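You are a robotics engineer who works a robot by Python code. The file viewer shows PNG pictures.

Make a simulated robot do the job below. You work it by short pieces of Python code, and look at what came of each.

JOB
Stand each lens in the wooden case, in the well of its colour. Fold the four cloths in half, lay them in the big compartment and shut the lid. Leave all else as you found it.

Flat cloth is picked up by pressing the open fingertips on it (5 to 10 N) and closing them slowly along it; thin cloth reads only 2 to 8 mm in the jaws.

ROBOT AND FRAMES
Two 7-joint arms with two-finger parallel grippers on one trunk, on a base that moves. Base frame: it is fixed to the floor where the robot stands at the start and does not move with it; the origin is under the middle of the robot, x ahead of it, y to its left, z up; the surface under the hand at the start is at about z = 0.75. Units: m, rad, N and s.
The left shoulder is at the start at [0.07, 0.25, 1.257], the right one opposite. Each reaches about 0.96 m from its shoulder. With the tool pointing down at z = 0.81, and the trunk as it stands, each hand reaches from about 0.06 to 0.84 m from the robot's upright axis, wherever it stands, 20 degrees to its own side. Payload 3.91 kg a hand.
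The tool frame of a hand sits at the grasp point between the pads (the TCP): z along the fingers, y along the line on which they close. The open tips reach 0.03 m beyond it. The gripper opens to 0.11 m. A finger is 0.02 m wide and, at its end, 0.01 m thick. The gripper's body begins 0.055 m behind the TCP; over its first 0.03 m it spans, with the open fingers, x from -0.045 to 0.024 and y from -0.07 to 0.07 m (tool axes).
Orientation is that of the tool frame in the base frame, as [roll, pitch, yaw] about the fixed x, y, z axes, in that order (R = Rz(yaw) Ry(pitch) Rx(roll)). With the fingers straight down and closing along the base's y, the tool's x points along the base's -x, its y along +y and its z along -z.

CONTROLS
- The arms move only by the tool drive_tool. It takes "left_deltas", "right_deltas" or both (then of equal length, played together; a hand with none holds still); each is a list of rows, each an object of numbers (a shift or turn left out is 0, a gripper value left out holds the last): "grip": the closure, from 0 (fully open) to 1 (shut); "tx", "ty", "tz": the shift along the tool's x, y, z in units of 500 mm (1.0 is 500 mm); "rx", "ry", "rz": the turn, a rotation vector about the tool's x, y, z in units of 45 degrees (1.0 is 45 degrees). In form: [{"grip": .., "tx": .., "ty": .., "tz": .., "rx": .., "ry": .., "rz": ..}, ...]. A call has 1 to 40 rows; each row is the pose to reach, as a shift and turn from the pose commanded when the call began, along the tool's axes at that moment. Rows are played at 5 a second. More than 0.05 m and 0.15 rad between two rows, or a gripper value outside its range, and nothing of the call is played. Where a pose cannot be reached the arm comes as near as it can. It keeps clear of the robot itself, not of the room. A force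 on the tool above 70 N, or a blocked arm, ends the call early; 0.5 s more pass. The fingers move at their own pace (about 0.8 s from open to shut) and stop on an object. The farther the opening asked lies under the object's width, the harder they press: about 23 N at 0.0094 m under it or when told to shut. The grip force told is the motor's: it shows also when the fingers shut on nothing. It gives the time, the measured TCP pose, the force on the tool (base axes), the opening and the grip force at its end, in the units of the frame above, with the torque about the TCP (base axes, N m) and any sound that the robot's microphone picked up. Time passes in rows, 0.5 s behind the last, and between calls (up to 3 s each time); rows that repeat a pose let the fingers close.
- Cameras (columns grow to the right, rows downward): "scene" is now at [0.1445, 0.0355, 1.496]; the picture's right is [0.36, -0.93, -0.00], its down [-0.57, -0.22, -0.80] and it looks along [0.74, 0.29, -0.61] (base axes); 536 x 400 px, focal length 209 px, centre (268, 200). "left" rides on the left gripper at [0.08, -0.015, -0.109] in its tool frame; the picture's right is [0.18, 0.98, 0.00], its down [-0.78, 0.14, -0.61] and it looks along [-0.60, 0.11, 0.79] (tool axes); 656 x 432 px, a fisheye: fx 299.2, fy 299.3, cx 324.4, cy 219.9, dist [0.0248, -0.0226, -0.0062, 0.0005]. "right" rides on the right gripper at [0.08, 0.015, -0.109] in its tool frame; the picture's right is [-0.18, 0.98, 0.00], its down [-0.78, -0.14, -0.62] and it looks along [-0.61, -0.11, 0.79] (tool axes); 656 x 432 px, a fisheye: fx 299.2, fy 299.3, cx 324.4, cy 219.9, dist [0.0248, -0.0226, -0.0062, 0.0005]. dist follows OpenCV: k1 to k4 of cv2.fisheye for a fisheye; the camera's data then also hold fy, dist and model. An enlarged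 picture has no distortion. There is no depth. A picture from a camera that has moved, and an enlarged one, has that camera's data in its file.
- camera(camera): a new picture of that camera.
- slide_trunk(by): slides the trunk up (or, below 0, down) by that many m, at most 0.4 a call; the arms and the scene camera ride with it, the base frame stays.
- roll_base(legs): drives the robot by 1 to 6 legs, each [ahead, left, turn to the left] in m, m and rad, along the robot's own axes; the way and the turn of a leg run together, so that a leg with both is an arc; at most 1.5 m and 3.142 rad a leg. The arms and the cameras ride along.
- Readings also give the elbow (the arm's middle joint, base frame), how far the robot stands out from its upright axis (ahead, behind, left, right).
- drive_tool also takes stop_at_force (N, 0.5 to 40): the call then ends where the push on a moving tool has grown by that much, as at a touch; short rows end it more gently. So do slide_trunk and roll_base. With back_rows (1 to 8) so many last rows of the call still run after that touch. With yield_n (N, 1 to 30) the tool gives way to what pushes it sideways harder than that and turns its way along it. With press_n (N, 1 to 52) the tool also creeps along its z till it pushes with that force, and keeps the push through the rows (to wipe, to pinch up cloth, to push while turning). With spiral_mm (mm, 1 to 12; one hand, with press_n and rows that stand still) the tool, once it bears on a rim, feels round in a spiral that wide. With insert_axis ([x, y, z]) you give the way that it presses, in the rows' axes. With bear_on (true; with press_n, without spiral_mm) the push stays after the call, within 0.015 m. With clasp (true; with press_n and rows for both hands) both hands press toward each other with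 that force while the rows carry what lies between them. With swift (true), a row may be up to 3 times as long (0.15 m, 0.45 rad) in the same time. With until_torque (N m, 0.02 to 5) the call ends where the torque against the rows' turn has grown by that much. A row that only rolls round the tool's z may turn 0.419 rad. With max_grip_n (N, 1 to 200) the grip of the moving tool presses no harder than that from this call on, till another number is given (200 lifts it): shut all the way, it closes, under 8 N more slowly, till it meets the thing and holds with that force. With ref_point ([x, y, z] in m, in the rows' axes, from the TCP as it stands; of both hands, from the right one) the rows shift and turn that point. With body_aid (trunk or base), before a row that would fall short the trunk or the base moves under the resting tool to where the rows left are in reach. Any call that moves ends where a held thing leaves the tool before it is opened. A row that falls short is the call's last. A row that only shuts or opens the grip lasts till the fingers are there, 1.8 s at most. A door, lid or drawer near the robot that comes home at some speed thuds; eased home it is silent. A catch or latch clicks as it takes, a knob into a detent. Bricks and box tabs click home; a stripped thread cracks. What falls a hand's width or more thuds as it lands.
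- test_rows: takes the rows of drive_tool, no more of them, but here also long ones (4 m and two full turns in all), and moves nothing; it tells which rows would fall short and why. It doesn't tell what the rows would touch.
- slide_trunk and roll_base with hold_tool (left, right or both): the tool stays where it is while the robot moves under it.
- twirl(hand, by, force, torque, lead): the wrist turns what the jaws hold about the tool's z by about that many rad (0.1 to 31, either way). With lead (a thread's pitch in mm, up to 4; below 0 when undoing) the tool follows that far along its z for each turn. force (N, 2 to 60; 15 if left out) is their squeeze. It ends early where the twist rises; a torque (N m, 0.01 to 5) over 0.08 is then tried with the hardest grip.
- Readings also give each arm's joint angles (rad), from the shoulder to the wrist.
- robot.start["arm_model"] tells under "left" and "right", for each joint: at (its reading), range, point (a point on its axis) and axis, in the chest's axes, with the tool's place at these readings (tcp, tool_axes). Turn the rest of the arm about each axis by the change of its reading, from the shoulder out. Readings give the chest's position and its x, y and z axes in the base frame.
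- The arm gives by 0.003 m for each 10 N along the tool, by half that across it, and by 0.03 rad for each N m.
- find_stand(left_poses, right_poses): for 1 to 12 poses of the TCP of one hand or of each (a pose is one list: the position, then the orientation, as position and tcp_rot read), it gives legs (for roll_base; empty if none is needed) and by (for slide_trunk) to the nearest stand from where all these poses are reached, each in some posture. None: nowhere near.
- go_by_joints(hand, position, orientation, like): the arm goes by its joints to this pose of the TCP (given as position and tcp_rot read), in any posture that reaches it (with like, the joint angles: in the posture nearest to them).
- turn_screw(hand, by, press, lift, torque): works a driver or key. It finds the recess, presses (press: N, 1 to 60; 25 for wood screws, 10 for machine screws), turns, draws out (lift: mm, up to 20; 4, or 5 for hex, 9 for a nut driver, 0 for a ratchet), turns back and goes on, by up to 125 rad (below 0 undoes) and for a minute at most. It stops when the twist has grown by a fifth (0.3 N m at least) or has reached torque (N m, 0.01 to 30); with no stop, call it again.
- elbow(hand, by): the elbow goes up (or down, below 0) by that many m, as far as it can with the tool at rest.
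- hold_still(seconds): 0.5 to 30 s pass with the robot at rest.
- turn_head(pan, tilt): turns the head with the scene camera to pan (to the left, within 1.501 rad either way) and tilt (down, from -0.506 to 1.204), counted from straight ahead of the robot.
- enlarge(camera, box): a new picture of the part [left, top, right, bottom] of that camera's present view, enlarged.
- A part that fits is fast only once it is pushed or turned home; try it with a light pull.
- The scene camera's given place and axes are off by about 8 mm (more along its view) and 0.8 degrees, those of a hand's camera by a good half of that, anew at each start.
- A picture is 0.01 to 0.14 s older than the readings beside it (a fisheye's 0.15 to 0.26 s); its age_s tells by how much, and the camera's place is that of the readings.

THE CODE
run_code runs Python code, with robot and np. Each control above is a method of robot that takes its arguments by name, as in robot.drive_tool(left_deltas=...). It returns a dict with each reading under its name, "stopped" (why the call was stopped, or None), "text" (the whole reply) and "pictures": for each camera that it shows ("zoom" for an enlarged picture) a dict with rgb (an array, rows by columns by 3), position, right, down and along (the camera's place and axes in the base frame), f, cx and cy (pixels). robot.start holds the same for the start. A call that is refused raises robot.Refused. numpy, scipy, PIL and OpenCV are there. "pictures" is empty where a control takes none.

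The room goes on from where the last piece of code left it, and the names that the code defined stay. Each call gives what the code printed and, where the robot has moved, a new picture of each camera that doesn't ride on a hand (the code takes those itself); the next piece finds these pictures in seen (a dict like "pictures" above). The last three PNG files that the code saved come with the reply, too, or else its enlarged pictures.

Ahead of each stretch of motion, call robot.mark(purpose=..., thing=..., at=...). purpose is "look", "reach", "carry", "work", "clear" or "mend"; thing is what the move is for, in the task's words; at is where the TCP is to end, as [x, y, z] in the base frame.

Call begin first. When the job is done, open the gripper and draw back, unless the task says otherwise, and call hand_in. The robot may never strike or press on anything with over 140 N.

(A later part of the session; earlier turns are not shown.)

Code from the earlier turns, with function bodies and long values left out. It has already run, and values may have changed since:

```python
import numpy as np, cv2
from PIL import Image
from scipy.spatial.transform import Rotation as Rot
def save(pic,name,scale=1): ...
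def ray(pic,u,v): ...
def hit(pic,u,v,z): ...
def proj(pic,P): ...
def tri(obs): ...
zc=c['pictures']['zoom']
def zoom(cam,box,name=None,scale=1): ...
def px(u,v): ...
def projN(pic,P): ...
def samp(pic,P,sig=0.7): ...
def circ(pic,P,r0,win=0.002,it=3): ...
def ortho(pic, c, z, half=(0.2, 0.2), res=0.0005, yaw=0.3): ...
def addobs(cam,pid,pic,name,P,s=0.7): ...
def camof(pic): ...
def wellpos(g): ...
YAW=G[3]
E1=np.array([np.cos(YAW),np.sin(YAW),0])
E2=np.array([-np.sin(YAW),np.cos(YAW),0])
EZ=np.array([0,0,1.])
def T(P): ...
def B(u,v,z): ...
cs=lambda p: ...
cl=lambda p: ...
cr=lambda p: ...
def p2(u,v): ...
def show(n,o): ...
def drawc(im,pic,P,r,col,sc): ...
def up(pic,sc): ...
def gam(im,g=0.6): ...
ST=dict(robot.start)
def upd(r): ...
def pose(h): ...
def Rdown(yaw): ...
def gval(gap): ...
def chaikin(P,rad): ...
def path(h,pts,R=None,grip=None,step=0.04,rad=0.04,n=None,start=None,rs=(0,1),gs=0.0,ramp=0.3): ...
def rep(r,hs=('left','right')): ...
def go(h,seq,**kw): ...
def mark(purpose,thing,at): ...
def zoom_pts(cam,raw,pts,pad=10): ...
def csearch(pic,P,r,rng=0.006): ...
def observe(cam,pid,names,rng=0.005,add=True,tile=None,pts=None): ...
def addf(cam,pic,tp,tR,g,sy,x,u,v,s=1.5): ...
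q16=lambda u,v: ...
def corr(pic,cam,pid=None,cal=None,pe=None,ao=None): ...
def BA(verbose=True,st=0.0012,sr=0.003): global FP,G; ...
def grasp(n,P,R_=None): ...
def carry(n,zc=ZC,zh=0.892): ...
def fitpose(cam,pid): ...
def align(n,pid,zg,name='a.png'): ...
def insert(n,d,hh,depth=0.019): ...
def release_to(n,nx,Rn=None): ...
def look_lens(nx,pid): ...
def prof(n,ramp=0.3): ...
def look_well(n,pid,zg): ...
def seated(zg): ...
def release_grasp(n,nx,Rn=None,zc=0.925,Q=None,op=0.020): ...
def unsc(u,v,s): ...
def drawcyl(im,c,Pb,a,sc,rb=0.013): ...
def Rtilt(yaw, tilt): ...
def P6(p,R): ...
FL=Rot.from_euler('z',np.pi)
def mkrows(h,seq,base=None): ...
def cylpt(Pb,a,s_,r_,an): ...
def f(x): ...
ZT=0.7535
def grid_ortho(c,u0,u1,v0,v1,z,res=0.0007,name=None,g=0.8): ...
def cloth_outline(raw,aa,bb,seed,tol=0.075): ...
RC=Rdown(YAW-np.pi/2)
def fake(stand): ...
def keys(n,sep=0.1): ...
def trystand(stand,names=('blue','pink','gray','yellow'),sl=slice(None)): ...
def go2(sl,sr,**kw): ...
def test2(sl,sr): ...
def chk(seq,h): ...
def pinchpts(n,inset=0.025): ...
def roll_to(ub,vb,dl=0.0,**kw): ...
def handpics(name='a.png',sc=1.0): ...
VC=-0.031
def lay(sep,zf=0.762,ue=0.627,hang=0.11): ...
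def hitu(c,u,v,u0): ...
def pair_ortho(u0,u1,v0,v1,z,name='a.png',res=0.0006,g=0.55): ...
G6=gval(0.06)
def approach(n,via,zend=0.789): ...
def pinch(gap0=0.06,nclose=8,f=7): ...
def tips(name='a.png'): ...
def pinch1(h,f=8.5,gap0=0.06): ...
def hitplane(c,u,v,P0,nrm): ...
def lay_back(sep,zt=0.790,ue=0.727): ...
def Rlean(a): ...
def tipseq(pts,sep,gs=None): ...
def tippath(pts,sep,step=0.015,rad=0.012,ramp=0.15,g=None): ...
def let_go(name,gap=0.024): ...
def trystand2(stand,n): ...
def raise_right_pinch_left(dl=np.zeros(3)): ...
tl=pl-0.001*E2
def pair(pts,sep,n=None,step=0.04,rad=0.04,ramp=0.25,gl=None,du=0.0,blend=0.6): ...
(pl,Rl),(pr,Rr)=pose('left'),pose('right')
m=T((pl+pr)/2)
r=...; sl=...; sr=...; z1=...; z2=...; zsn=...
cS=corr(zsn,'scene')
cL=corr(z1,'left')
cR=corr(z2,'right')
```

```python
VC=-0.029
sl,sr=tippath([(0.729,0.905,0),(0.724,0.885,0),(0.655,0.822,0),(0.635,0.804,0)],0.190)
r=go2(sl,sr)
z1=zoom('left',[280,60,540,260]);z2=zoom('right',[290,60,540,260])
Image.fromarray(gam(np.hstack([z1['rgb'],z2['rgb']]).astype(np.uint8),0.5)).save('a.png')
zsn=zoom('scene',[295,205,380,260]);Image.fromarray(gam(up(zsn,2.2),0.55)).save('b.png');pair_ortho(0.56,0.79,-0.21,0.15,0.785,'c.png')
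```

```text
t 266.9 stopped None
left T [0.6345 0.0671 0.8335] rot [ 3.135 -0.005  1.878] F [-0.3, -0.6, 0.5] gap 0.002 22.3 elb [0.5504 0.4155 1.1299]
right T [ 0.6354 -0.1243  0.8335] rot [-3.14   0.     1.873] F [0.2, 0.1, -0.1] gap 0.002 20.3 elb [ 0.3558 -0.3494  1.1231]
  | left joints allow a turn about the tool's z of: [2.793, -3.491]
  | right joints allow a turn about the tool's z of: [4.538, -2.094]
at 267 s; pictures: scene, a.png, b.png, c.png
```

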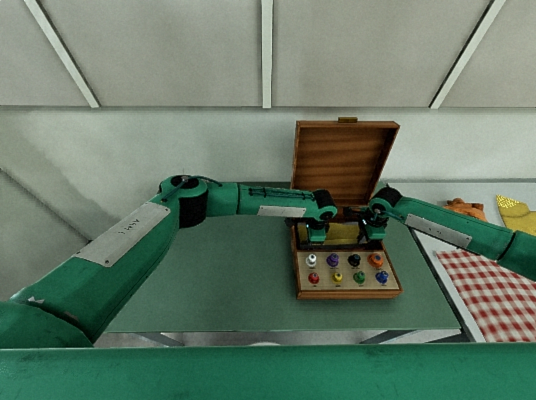

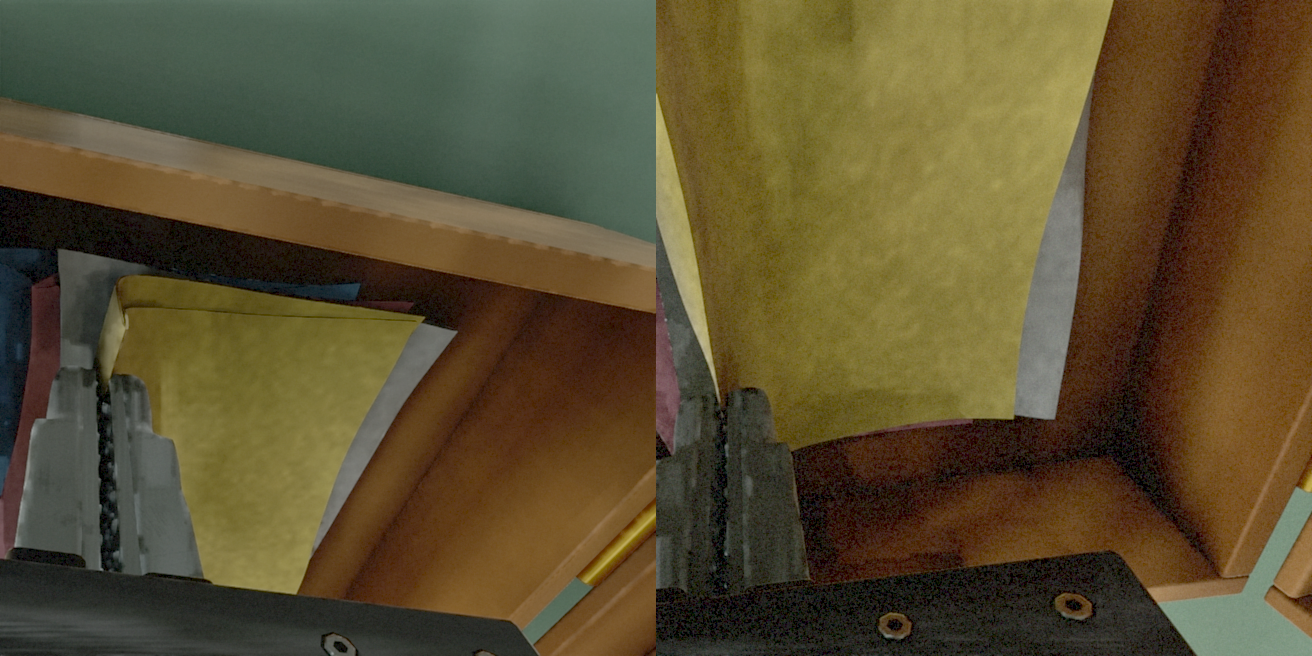

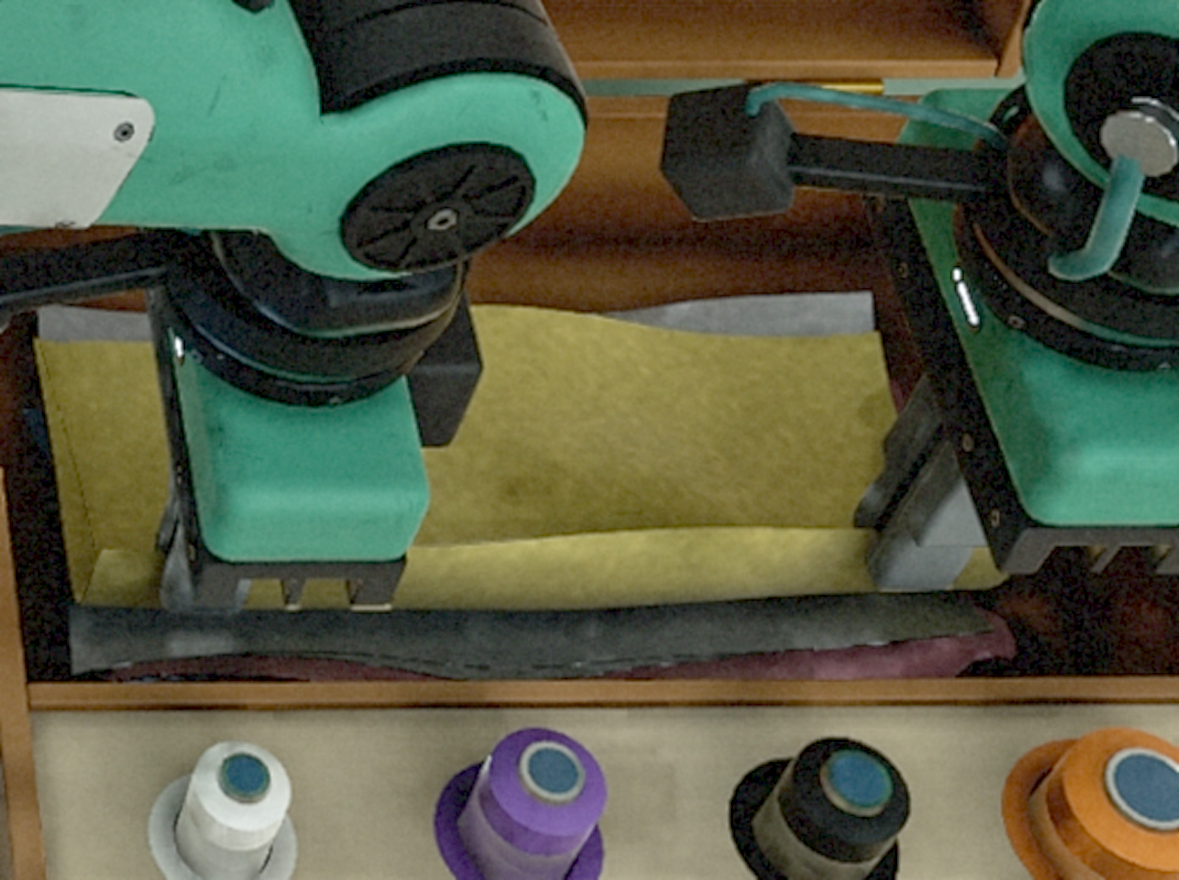

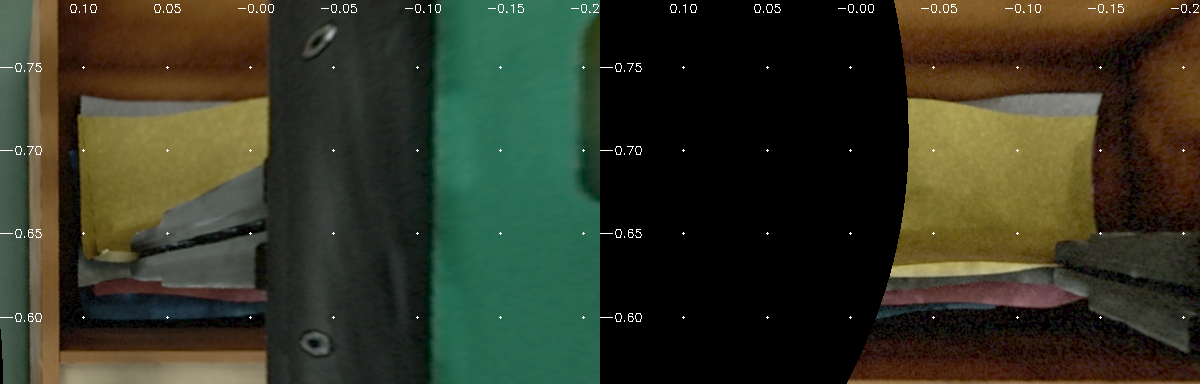

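```python
let_go('yellow cloth',0.026)
zh=zoom('scene',[325,105,370,135],'c.png',2)
```

```text
t 269.8 stopped None
left T [0.6355 0.0681 0.9356] rot [-3.138  0.     1.875] F [-0.2, -0.3, 0.8] gap 0.026 0.0 elb [0.567  0.4313 1.183 ]
right T [ 0.6345 -0.1261  0.9358] rot [3.135 0.    1.872] F [0.0, -0.2, -0.2] gap 0.026 0.0 elb [ 0.3488 -0.365   1.1591]
  | left joints allow a turn about the tool's z of: [2.793, -3.142]
  | right joints allow a turn about the tool's z of: [3.84, -2.094]
at 270 s; pictures: scene, a.png, b.png, c.png
```

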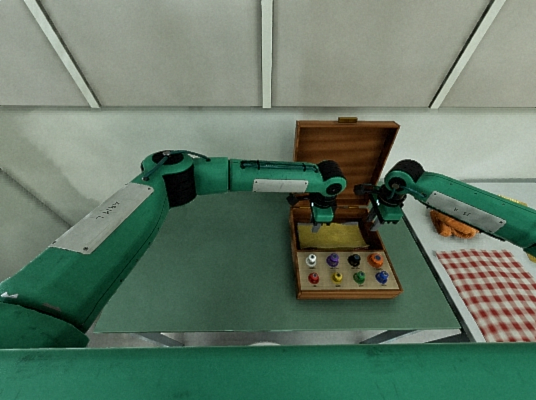

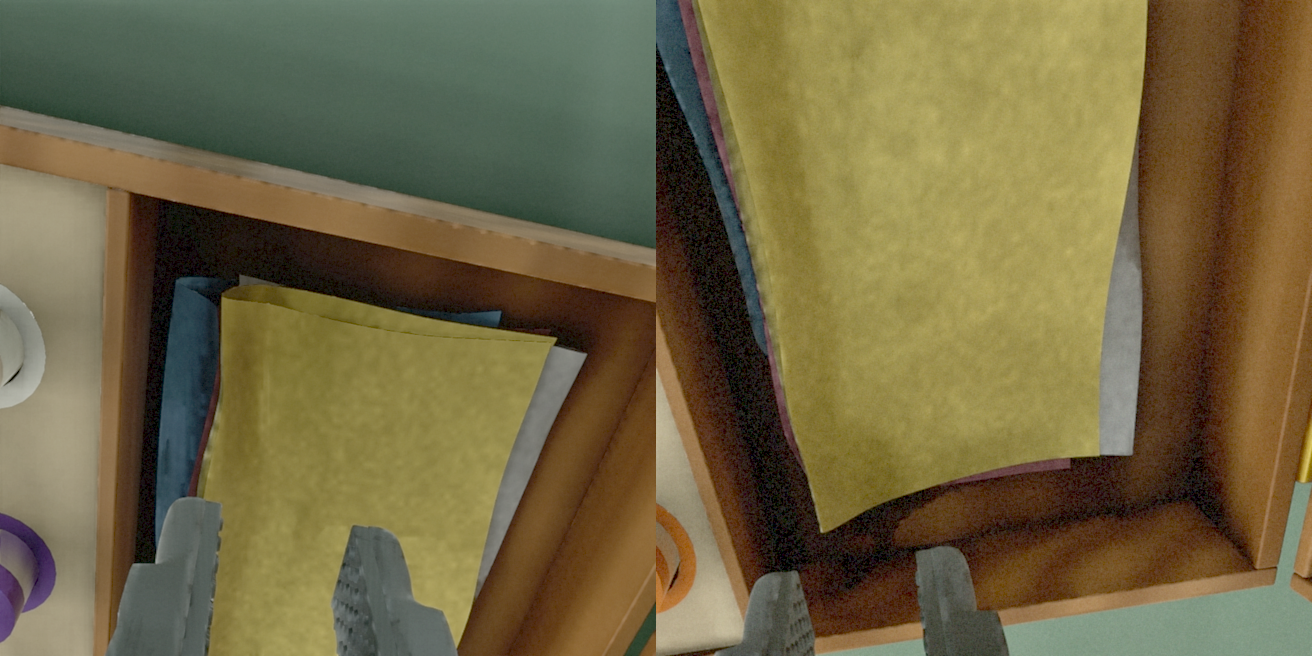

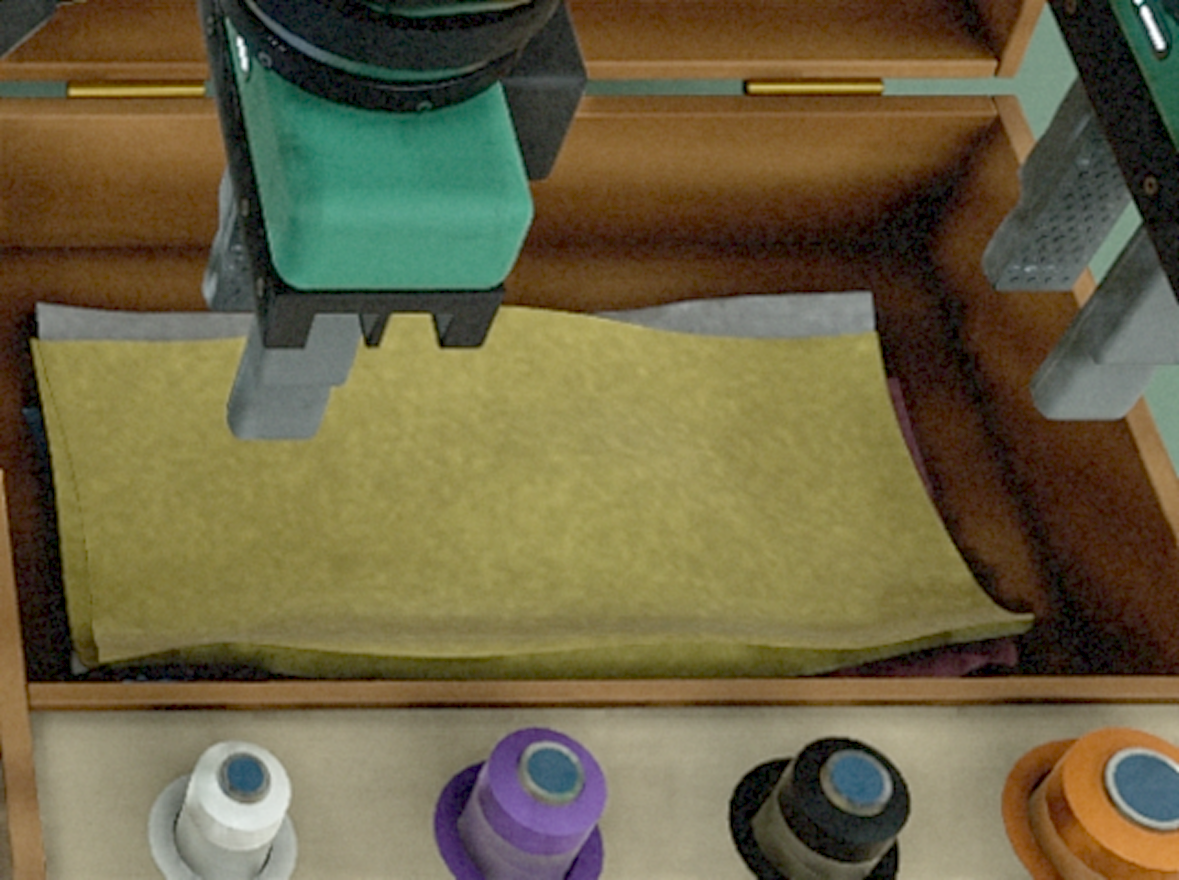

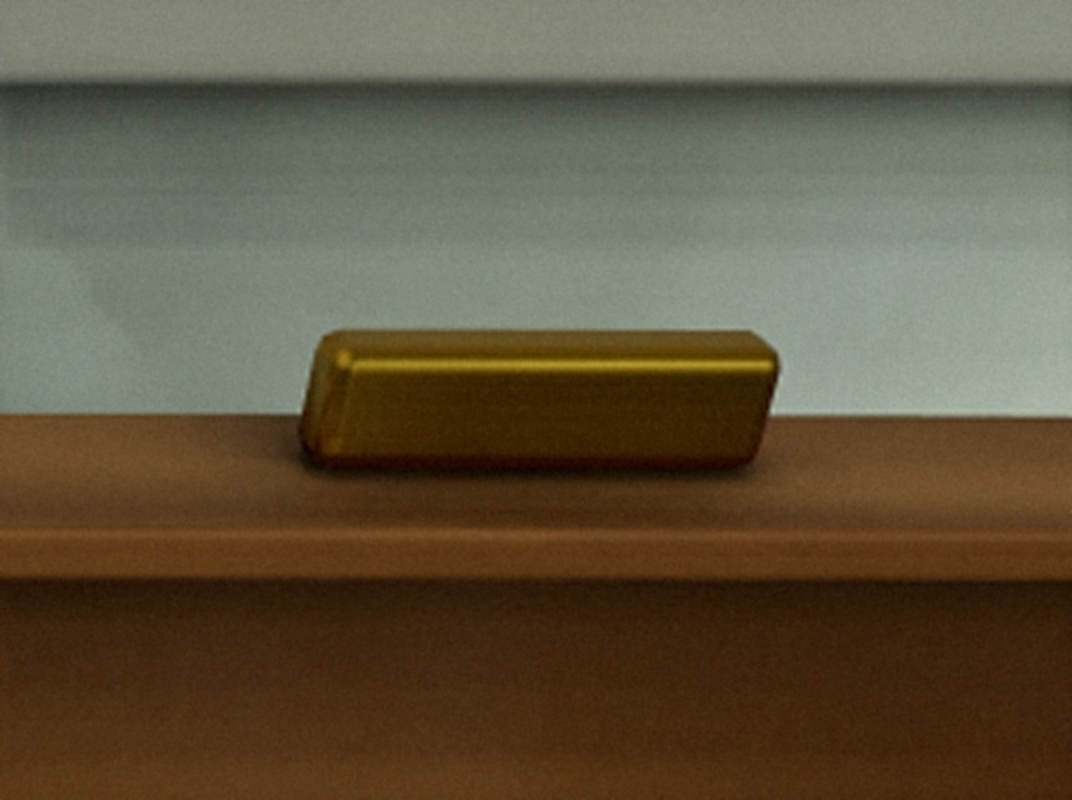

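```python
cH=corr(zh,'scene');c0=cs(zc)
show('tab top R',[(cH,*unsc(777,362,2)),(c0,271,40)])
show('tab top L',[(cH,*unsc(345,358,2)),(c0,217,39)])
show('tab base R',[(cH,*unsc(757,462,2)),(c0,271,52)])
zs=zoom('scene',[285,110,405,215],'a.png',2);cS=corr(zs,'scene')
zrr=zoom('right',[420,120,600,300]);zll=zoom('left',[400,60,600,260])
Image.fromarray(gam(np.hstack([zll['rgb'],zrr['rgb']]).astype(np.uint8),0.6)).save('b.png')
Image.fromarray(gam(up(zc,2),0.7)).save('c.png')
```

```text
tab top R [ 0.8625 -0.0623  1.1624] [array([-0.1,  0.4]), array([ 0. , -0.1])]
tab top L [ 0.8612 -0.0045  1.1629] [array([-0.6,  2.6]), array([ 0.1, -0.6])]
tab base R [ 0.8602 -0.0632  1.1495] [array([-0.2,  0.6]), array([ 0. , -0.2])]
at 270 s; pictures: a.png, b.png, c.png
```

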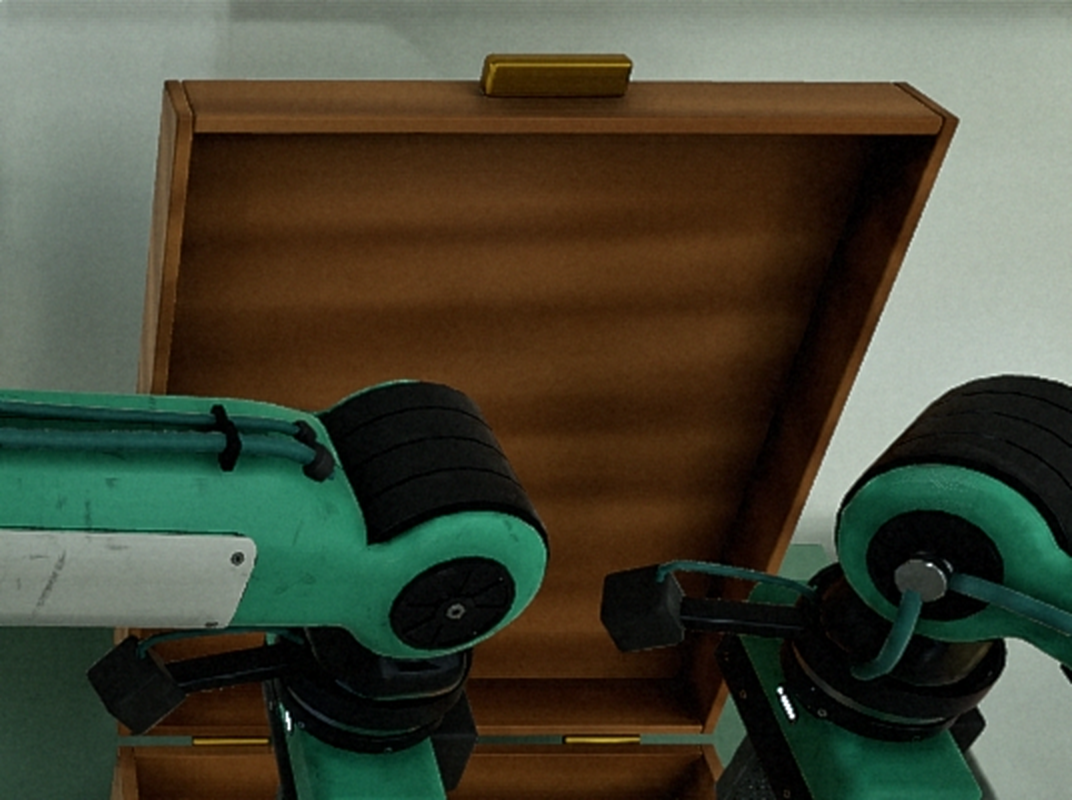

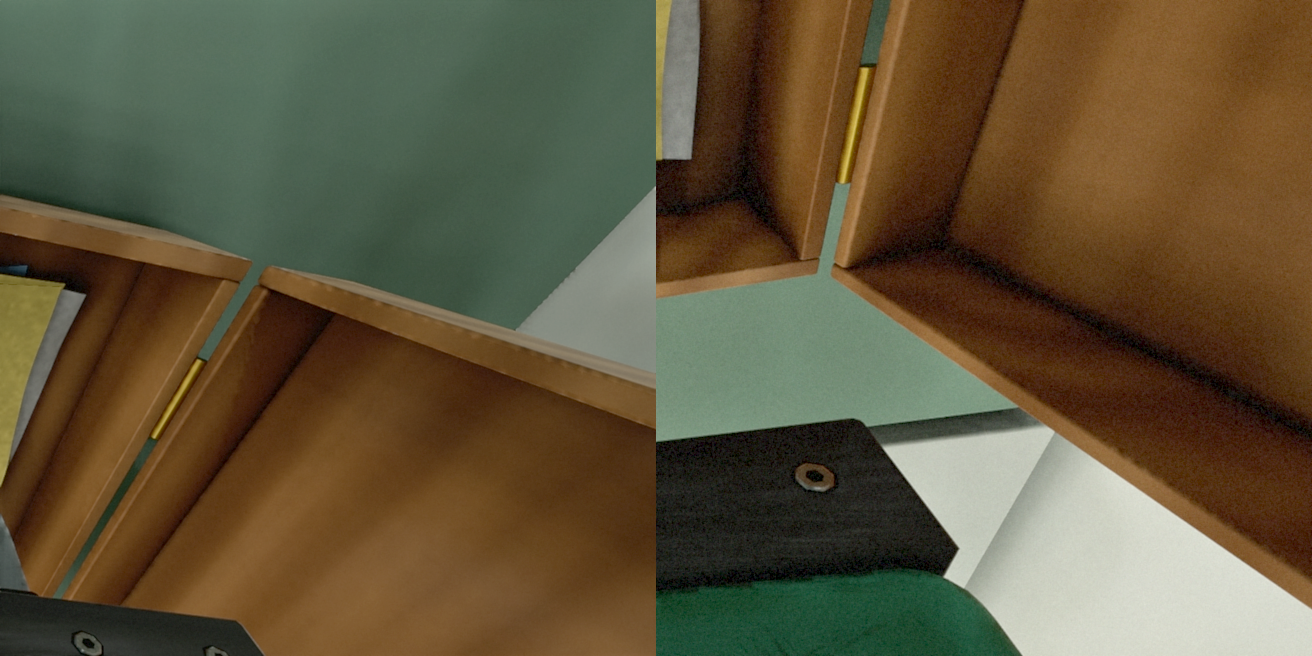

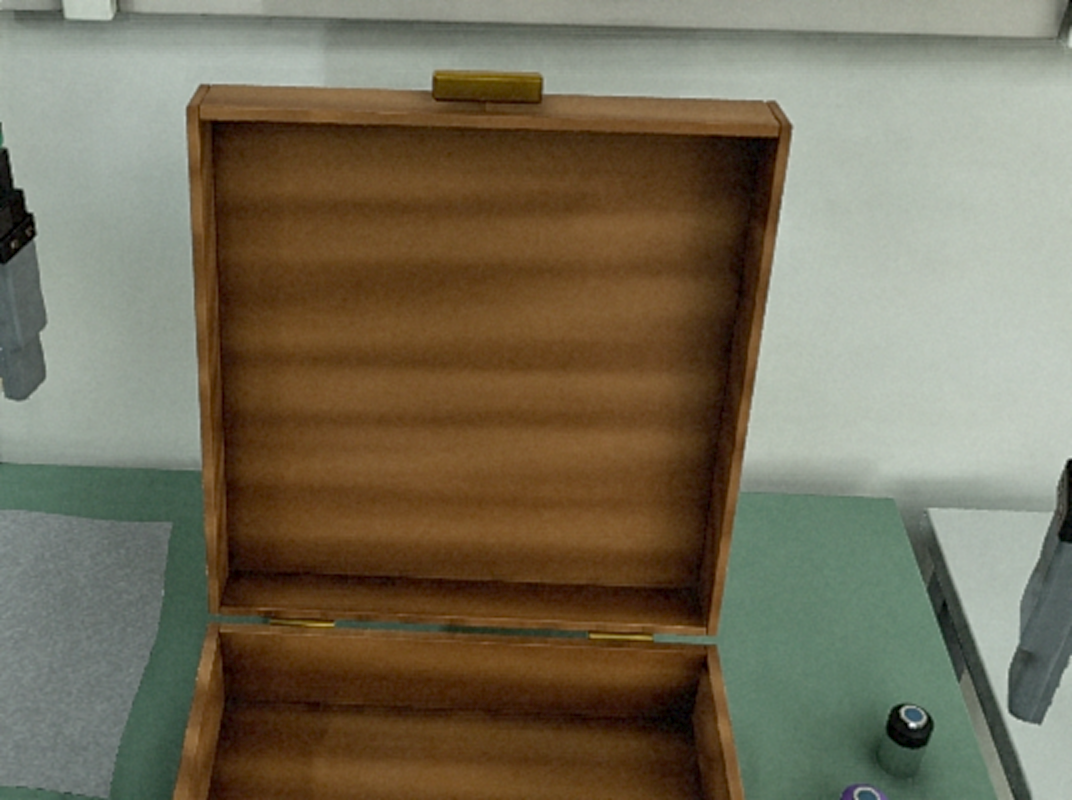

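```python
cL=corr(zll,'left');cR=corr(zrr,'right');u2=lambda u,v:unsc(u,v,2)
show('hinge L out',[(cS,*u2(193,741)),(c0,*u2(271,622)),(cL,201,359)])
show('hinge L in',[(cS,*u2(272,741)),(c0,*u2(335,624)),(cL,153,438)])
show('hinge R in',[(cS,*u2(565,740)),(c0,*u2(589,635)),(cR,868-656,66)])
show('hinge R out',[(cS,*u2(640,739)),(c0,*u2(653,637)),(cR,843-656,183)])
show('lid rim R',[(cS,*u2(958,119)),(c0,*u2(791,125))])
show('lid back R',[(cS,*u2(907,83)),(c0,*u2(776,101))])
show('lid back L',[(cS,*u2(166,81)),(c0,*u2(201,85))])
show('lid rim L',[(cS,*u2(177,116)),(c0,*u2(187,107))])
show('tab R top front',[(cS,*u2(633,61)),(c0,*u2(543,78))])
show('tab R top back',[(cS,*u2(627,54)),(c0,*u2(540,72))])
show('tab L top back',[(cS,*u2(487,55)),(c0,*u2(434,70))])
show('tab R base',[(cS,*u2(627,96)),(c0,*u2(541,103))])
show('tab L base',[(cS,*u2(485,96)),(c0,*u2(434,101))])
```

```text
hinge L out [0.7833 0.0878 0.8209] [array([-1.4, -0.5]), array([ 0.4, -0.4]), array([-4.1,  1.4])]
hinge L in [0.782  0.0462 0.8226] [array([-2.2, -0.8]), array([ 0.7, -0.3]), array([-4. ,  1.5])]
hinge R in [ 0.7788 -0.1136  0.8251] [array([ 0.4, -0.2]), array([0.2, 0.1]), array([ 0.4, -1.9])]
hinge R out [ 0.777  -0.1531  0.828 ] [array([ 0.8, -0.2]), array([ 0.1, -0. ]), array([ 0. , -2.5])]
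lid rim R [ 0.8374 -0.1917  1.1527] [array([ 0.1, -0.4]), array([-0.1,  0.3])]
lid back R [ 0.8813 -0.1924  1.145 ] [array([ 0.1, -0.4]), array([-0.1,  0.3])]
lid back L [0.8834 0.1262 1.1438] [array([-0. ,  0.2]), array([ 0. , -0.1])]
lid rim L [0.8412 0.1269 1.1512] [array([-0. ,  0.1]), array([ 0. , -0.1])]
tab R top front [ 0.8636 -0.0625  1.1633] [array([-0. ,  0.1]), array([ 0. , -0.1])]
tab R top back [ 0.8678 -0.0609  1.1645] [array([ 0.1, -0.2]), array([-0. ,  0.2])]
tab L top back [ 0.8705 -0.0039  1.1626] [array([ 0.1, -0.2]), array([-0. ,  0.2])]
tab R base [ 0.8572 -0.0621  1.1516] [array([ 0. , -0.1]), array([-0. ,  0.1])]
tab L base [ 0.8617 -0.0045  1.1489] [array([-0. ,  0.1]), array([ 0. , -0.1])]
at 270 s; pictures: none, as the robot has not moved
```

```python
HU,HZ=0.776,0.829;VT=-0.033
def lidframe(th):
    d=-np.cos(th)*E1+np.sin(th)*EZ;nn=np.sin(th)*E1+np.cos(th)*EZ;return d,nn
th0=np.arctan2(1.152-HZ,-(0.839-HU));d,nn=lidframe(th0);Hh=B(HU,VT,HZ)
print(np.degrees(th0),[( (B(u,VT,z)-Hh)@d,(B(u,VT,z)-Hh)@nn) for u,z in((0.839,1.152),(0.8823,1.1444),(0.8595,1.150),(0.8625,1.163),(0.869,1.1635))])
def lidpose(th,psi,rad=0.3325,off=0.0235,vs=0.0):
    d,nn=lidframe(th);z=-np.cos(psi)*d+np.sin(psi)*E2;x=np.sin(psi)*d+np.cos(psi)*E2
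    R_=Rot.from_matrix(np.stack([x,np.cross(z,x),z],1))
    corner=Hh+rad*d+off*nn+vs*E2   # the tip corner nearest the lid's front face
    return corner+0.0095*x-0.03*z,R_
pl,Rl=pose('left');lt=B(0.52,0.42,1.0)
for ps in(20,35,45,55):
    psi=np.radians(ps);p0,R0_=lidpose(th0,psi)
    sq=[(B(0.66,-0.13,1.1),RC,None),(B(0.75,-0.1,1.25),R0_,None),(p0+0.03*d,R0_,None)]+[(*lidpose(t,psi),None) for t in np.linspace(th0,0,10)]
    t=robot.test_rows(left_deltas=mkrows('left',[(lt,RC,None)]*len(sq)),right_deltas=mkrows('right',sq))['text'];print(ps,t[:420])
```

```text
101.03677230519374 [(np.float64(0.32908661473843015), np.float64(1.9250002511563004e-17)), (np.float64(0.3299164874460063), np.float64(0.043954081850144655)), (np.float64(0.33104810442257626), np.float64(0.02050372059454062)), (np.float64(0.34438198007561), np.float64(0.020959527647401797)), (np.float64(0.3461170855901683), np.float64(0.02724358754951519))]
20 right hand would fall short: row 9, 10, 11, 12, 13 (row 9: joint 4 at its end (1 is at the shoulder); short by 0.03 m and 0.087 rad; another posture of the arm reaches the last pose; with body_aid the robot looks for a place from which the rows are in reach)
35 right hand would fall short: row 10, 11, 12, 13 (row 10: joint 4 at its end (1 is at the shoulder); short by 0.058 m and 0.175 rad; another posture of the arm reaches the last pose; with body_aid the robot looks for a place from which the rows are in reach)
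45 right hand would fall short: row 11, 12, 13 (row 11: joint 3, 7 at its end (1 is at the shoulder); short by 0.025 m and 0.07 rad; another posture of the arm reaches the last pose; with body_aid the robot looks for a place from which the rows are in reach)
55 right hand would fall short: row 13 (row 13: joint 7 at its end (1 is at the shoulder); short by 0.029 m and 0.087 rad; another posture of the arm reaches the last pose; with body_aid the robot looks for a place from which the rows are in reach)
at 270 s; pictures: scene
```

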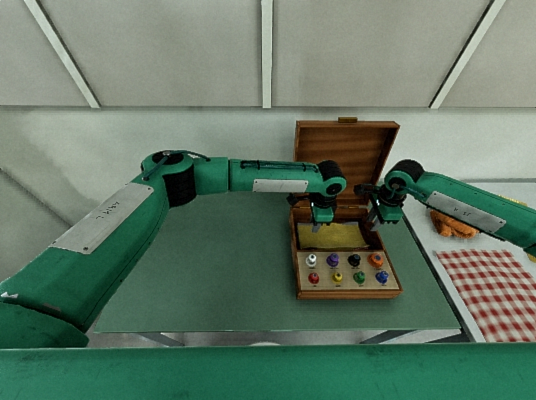

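```python
x,y,hd=ST['robot x, y, heading'];cur=T([x,y,0]);print(cur,hd-YAW)
def trylid(stand,ps0,ps1):
    f=fake(stand);d,nn=lidframe(th0);p0,R0_=lidpose(th0,np.radians(ps0))
    sq=[(B(0.66,-0.13,1.1),RC),(B(0.75,-0.1,1.25),R0_),(p0+0.03*d,R0_)]+[lidpose(t,np.radians(ps0+(ps1-ps0)*min(1,1.3*(1-t/th0)))) for t in np.linspace(th0,0,12)]
    sq=[(*f(p,R_),None) for p,R_ in sq]
    t=robot.test_rows(left_deltas=mkrows('left',[(lt,RC,None)]*len(sq)),right_deltas=mkrows('right',sq))['text'];print(np.round(stand,2),ps0,ps1,t.replace('(1 is at the shoulder)','')[:150])
for dz in(-0.12,-0.2,0.1):
    for ps in(45,55): trylid((cur[0],cur[1],0,dz),ps,ps)
trylid((cur[0],cur[1],0,0),45,60)
for st_ in[(0.08,0.23,0,0),(0.08,0.23,0,-0.1),(0.105,0.29,0,0),(0.105,0.23,-0.2,0),(0.105,0.23,0.2,0)]: trylid(st_,50,55)
```

```text
[0.1052 0.2301 0.    ] -0.000617367649203282
[ 0.11  0.23  0.   -0.12] 45 45 right hand would fall short: row 11, 12, 13, 14, 15 (row 11: joint 4 at its end ; short by 0.007 m and 0.017 rad; another posture of the arm reaches t
[ 0.11  0.23  0.   -0.12] 55 55 right hand would fall short: row 14, 15 (row 14: joint 3, 7 at its end ; short by 0.022 m and 0.07 rad; another posture of the arm reaches the last po
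[ 0.11  0.23  0.   -0.2 ] 45 45 right hand would fall short: row 3, 4, 12, 13, 14, 15 (row 3: joint 6 at its end ; short by 0.044 m and 0.0 rad; another posture of the arm reaches th
[ 0.11  0.23  0.   -0.2 ] 55 55 right hand would fall short: row 3, 12, 13, 14, 15 (row 3: joint 6 at its end ; short by 0.024 m and 0.0 rad; another posture of the arm reaches the l
[0.11 0.23 0.   0.1 ] 45 45 right hand would fall short: row 11, 14, 15 (row 11: the arm can't take that pose from this posture; short by 0.025 m and 0.07 rad; another posture of
[0.11 0.23 0.   0.1 ] 55 55 right hand would fall short: row 14, 15 (row 14: joint 7 at its end ; short by 0.018 m and 0.052 rad; another posture of the arm reaches the last pose
[0.11 0.23 0.   0.  ] 45 60 right hand would fall short: row 15 (row 15: joint 7 at its end ; short by 0.025 m and 0.07 rad; another posture of the arm reaches the last pose; wit
[0.08 0.23 0.   0.  ] 50 55 right hand would fall short: row 15 (row 15: joint 7 at its end ; short by 0.025 m and 0.07 rad; another posture of the arm reaches the last pose; wit
[ 0.08  0.23  0.   -0.1 ] 50 55 right hand would fall short: row 3 (row 3: joint 6 at its end ; short by 0.02 m and 0.0 rad; another posture of the arm reaches the last pose; with bo
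[0.1  0.29 0.   0.  ] 50 55 right hand would fall short: row 13, 14, 15 (row 13: joint 3, 7 at its end ; short by 0.034 m and 0.105 rad; another posture of the arm reaches the la
[ 0.1   0.23 -0.2   0.  ] 50 55 right hand would fall short: row 3, 4, 15 (row 3: the arm is stretched; short by 0.027 m and 0.0 rad; another posture of the arm reaches the last pose
[0.1  0.23 0.2  0.  ] 50 55 right hand would fall short: row 13, 14, 15 (row 13: joint 3, 7 at its end ; short by 0.01 m and 0.035 rad; another posture of the arm reaches the las
at 270 s; pictures: scene
```

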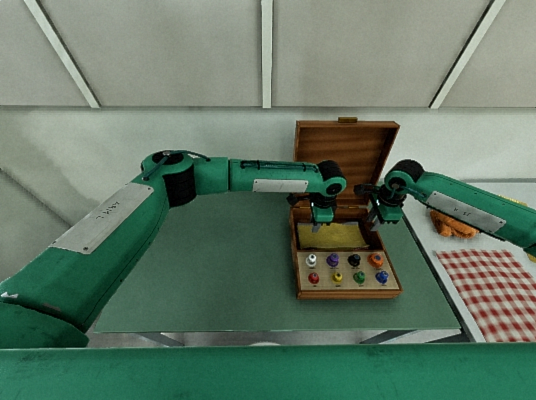

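```python
def trylid2(stand,ps,ths):
    f=fake(stand)
    sq=[(B(0.66,-0.13,1.1),RC)]+[lidpose(np.radians(t),np.radians(ps)) for t in np.linspace(ths,0,12)]
    sq=[(*f(p,R_),None) for p,R_ in sq];sq[0]=(B(0.66,-0.13,1.1),RC,None)
    t=robot.test_rows(left_deltas=mkrows('left',[(lt,RC,None)]*len(sq)),right_deltas=mkrows('right',sq))['text'];print(np.round(stand,2),ps,t.replace('(1 is at the shoulder)','')[:150])
for ub in(0.03,-0.02,-0.07,-0.12):
    for ps in(35,45,52): trylid2((ub,0.23,0,0),ps,70)
```

```text
[0.03 0.23 0.   0.  ] 35 every row is in reach
[0.03 0.23 0.   0.  ] 45 right hand would fall short: row 9, 13 (row 9: the arm can't take that pose from this posture; short by 0.038 m and 0.105 rad; another posture of the 
[0.03 0.23 0.   0.  ] 52 right hand would fall short: row 13 (row 13: joint 7 at its end ; short by 0.02 m and 0.052 rad; another posture of the arm reaches the last pose; wit
[-0.02  0.23  0.    0.  ] 35 every row is in reach
[-0.02  0.23  0.    0.  ] 45 right hand would fall short: row 13 (row 13: joint 7 at its end ; short by 0.017 m and 0.052 rad; another posture of the arm reaches the last pose; wi
[-0.02  0.23  0.    0.  ] 52 right hand would fall short: row 13 (row 13: joint 7 at its end ; short by 0.016 m and 0.052 rad; another posture of the arm reaches the last pose; wi
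[-0.07  0.23  0.    0.  ] 35 every row is in reach
[-0.07  0.23  0.    0.  ] 45 right hand would fall short: row 13 (row 13: joint 7 at its end ; short by 0.014 m and 0.035 rad; another posture of the arm reaches the last pose; wi
[-0.07  0.23  0.    0.  ] 52 right hand would fall short: row 13 (row 13: joint 7 at its end ; short by 0.014 m and 0.035 rad; another posture of the arm reaches the last pose; wi
[-0.12  0.23  0.    0.  ] 35 every row is in reach
[-0.12  0.23  0.    0.  ] 45 right hand would fall short: row 13 (row 13: joint 7 at its end ; short by 0.012 m and 0.035 rad; another posture of the arm reaches the last pose; wi
[-0.12  0.23  0.    0.  ] 52 right hand would fall short: row 13 (row 13: joint 7 at its end ; short by 0.014 m and 0.035 rad; another posture of the arm reaches the last pose; wi
at 270 s; pictures: scene
```

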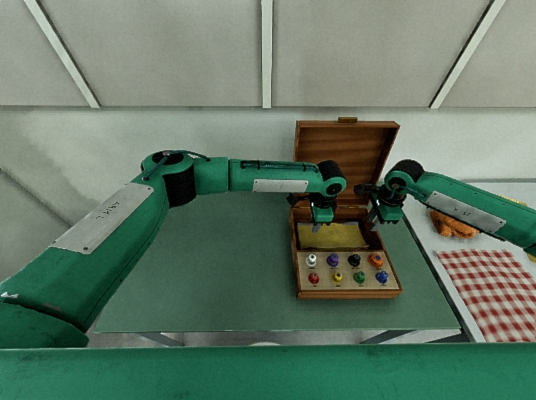

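```python
for ps in(35,42):
    psi=np.radians(ps);p0,R0_=lidpose(th0,psi);d,nn=lidframe(th0)
    for sg in(1,-1):
        sq=[(B(0.62,-0.15,1.1),RC*Rot.from_euler('z',sg*1.5),None),(B(0.7,-0.1,1.27),R0_*Rot.from_euler('z',sg*2.8),None),(p0+0.03*d,R0_*FL,None)]+[(lidpose(t,psi)[0],lidpose(t,psi)[1]*FL,None) for t in np.linspace(th0,0,10)]
        t=robot.test_rows(left_deltas=mkrows('left',[(lt,RC,None)]*len(sq)),right_deltas=mkrows('right',sq))['text'];print(ps,sg,t[:170])
for ps in(25,30,35): trylid2((0.0,0.23,0,0),ps,78)
```

```text
35 1 right hand would fall short: row 10, 11, 12, 13 (row 10: joint 4 at its end (1 is at the shoulder); short by 0.058 m and 0.209 rad; another posture of the arm reaches the
35 -1 right hand would fall short: row 2, 3, 4, 5, 6, 7, 8, 9, 10, 11, 12, 13 (row 2: joint 6, 7 at its end (1 is at the shoulder); short by 0.081 m and 0.611 rad; another post
42 1 every row is in reach
42 -1 right hand would fall short: row 2, 3, 4, 5, 6, 7, 8, 9, 10, 11, 12, 13 (row 2: joint 6, 7 at its end (1 is at the shoulder); short by 0.077 m and 0.593 rad; another post
[0.   0.23 0.   0.  ] 25 every row is in reach
[0.   0.23 0.   0.  ] 30 every row is in reach
[0.   0.23 0.   0.  ] 35 every row is in reach
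at 270 s; pictures: scene
```

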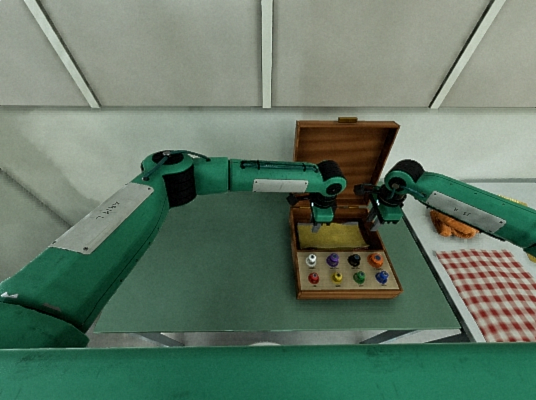

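```python
psi=np.radians(30);p0,R0_=lidpose(th0,psi);d,nn=lidframe(th0);pre=p0+0.026*d;gO=gval(0.032)
sr=path('right',[B(0.66,-0.12,1.2),pre+0.045*d-0.02*E1,pre],R0_,gO,step=0.042,rad=[0.12,0.04],rs=(0.25,0.85),ramp=0.2)
sl=path('left',[B(0.6,0.2,1.0),B(0.5,0.45,1.02)],RC,0.0,n=len(sr),rad=0.08,ramp=0.15)
print(len(sr),chk(sr,'right'),chk(sl,'left'))
if test2(sl,sr):
    mark('reach','lid',p0);r=go2(sl,sr)
    zt=zoom('right',[230,100,430,280]);zh=zoom('scene',[320,85,380,135])
    def drawtab(pic,c,sc,th=th0):
        im=gam(up(pic,sc),0.65).copy();d,nn=lidframe(th)
        for rr_ in(0.330,0.346):
            for o_ in(0.0195,0.028):
                for v_ in np.linspace(-0.03,0.03,7):
                    q=projN(c,Hh+rr_*d+o_*nn+v_*E2);cv2.circle(im,(int((q[0]+.5)*sc),int((q[1]+.5)*sc)),2,(255,0,255) if rr_>0.34 else (0,255,255),-1)
        for o_ in(0,0.044):
            for v_ in np.linspace(-0.16,0.16,33):
                q=projN(c,Hh+0.330*d+o_*nn+v_*E2);cv2.circle(im,(int((q[0]+.5)*sc),int((q[1]+.5)*sc)),2,(255,0,0),-1)
        return Image.fromarray(im)
    drawtab(zt,corr(zt,'right'),1.5).save('a.png');drawtab(zh,corr(zh,'scene'),2).save('b.png')
```

```text
15 (np.float64(0.03972975322407809), 0.07540659817035383) (np.float64(0.032228084943757555), 0.00027995292148648345)
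every row is in reach
t 273.9 stopped None
left T [0.5015 0.4509 1.0168] rot [-3.142  0.003  1.873] F [-0.3, -0.5, 0.4] gap 0.11 0.0 elb [0.408  0.8102 1.2398]
right T [ 0.8734 -0.0382  1.2061] rot [-2.918 -0.508  1.768] F [0.1, 0.2, 0.6] gap 0.0319 0.1 elb [ 0.5433 -0.1754  1.2779]
  | left joints allow a turn about the tool's z of: [2.793, -3.142]
  | right joints allow a turn about the tool's z of: [4.189, -1.745]
at 274 s; pictures: scene, a.png, b.png
```

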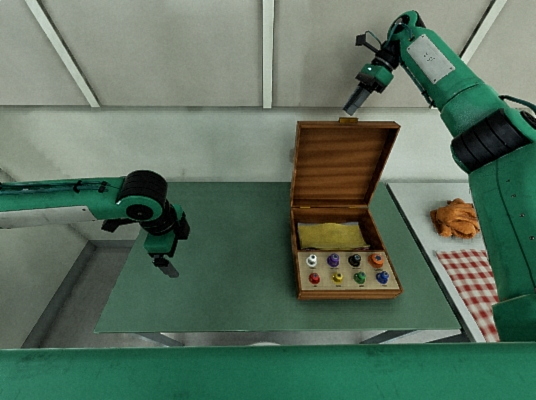

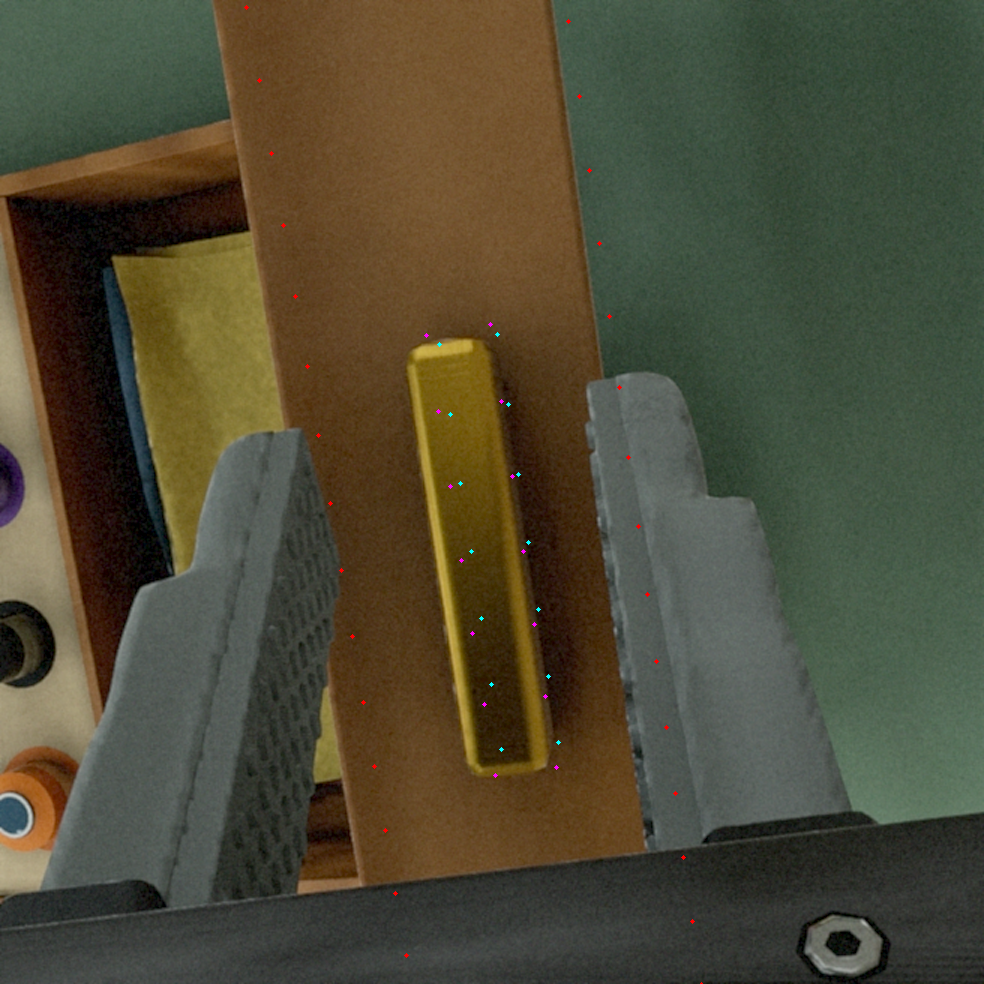

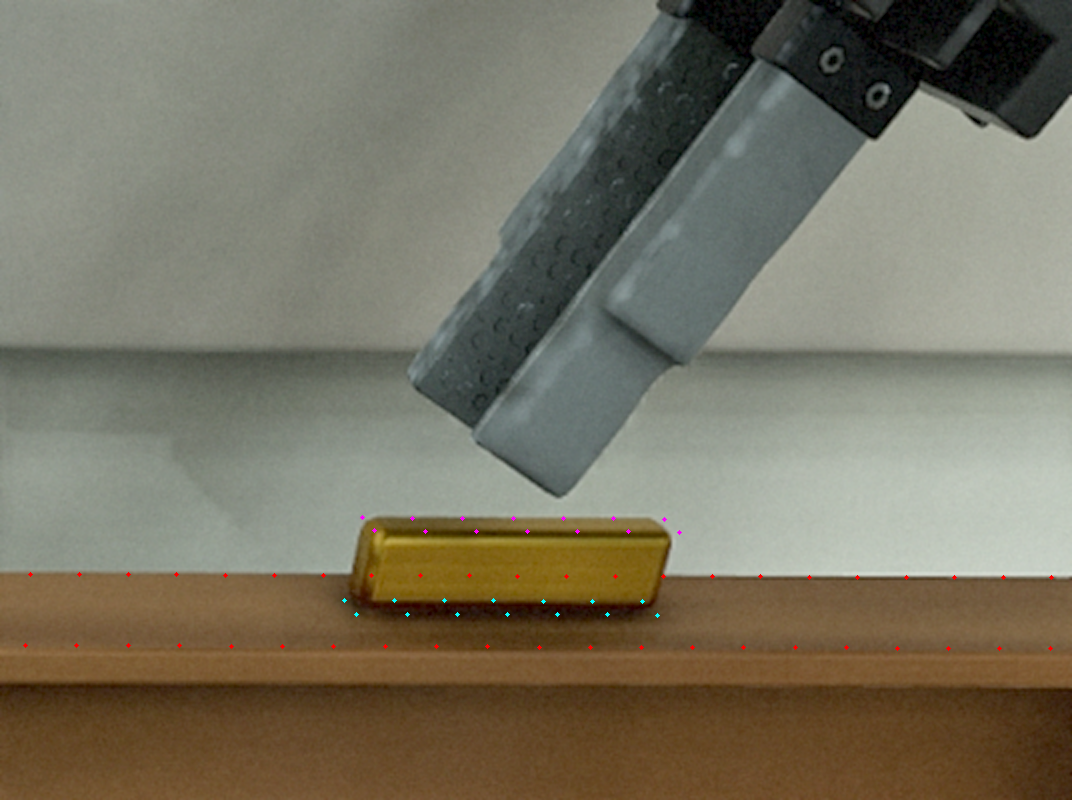

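```python
p,R_=pose('right');cS=corr(zh,'scene')
for sy in(-1,1): print((projN(cS,p+R_.apply([-0.0095,sy*0.017,0.03]))+.5)*2)
dOff=-0.0015*nn
q=p0+dOff
r=go('right',[(p+(q-p)*a,R0_,None) for a in(0.25,0.5,0.75,1.0)],stop_at_force=3)
p,R_=pose('right')
if r['stopped']: q=p+0.0015*d
r=go('right',[(q,R0_,1.0)]*5,max_grip_n=10)
zh=zoom('scene',[320,85,380,135],'b.png',2);zt=zoom('right',[230,100,430,280],'a.png',1.2)
```

```text
[557.8833 487.1558]
[500.661  437.4678]
t 275.4 stopped None
right T [ 0.8663 -0.0392  1.1813] rot [-2.917 -0.514  1.767] F [0.2, 0.2, 0.7] gap 0.0319 0.2 elb [ 0.5374 -0.1912  1.259 ]
  | right joints allow a turn about the tool's z of: [4.189, -1.745]
t 276.6 stopped None
right T [ 0.868  -0.0406  1.1815] rot [-2.918 -0.515  1.761] F [1.4, -0.3, 0.8] gap 0.0123 6.7 elb [ 0.5377 -0.1904  1.2597]
  | right joints allow a turn about the tool's z of: [4.189, -1.745]
at 277 s; pictures: scene, b.png, a.png
```

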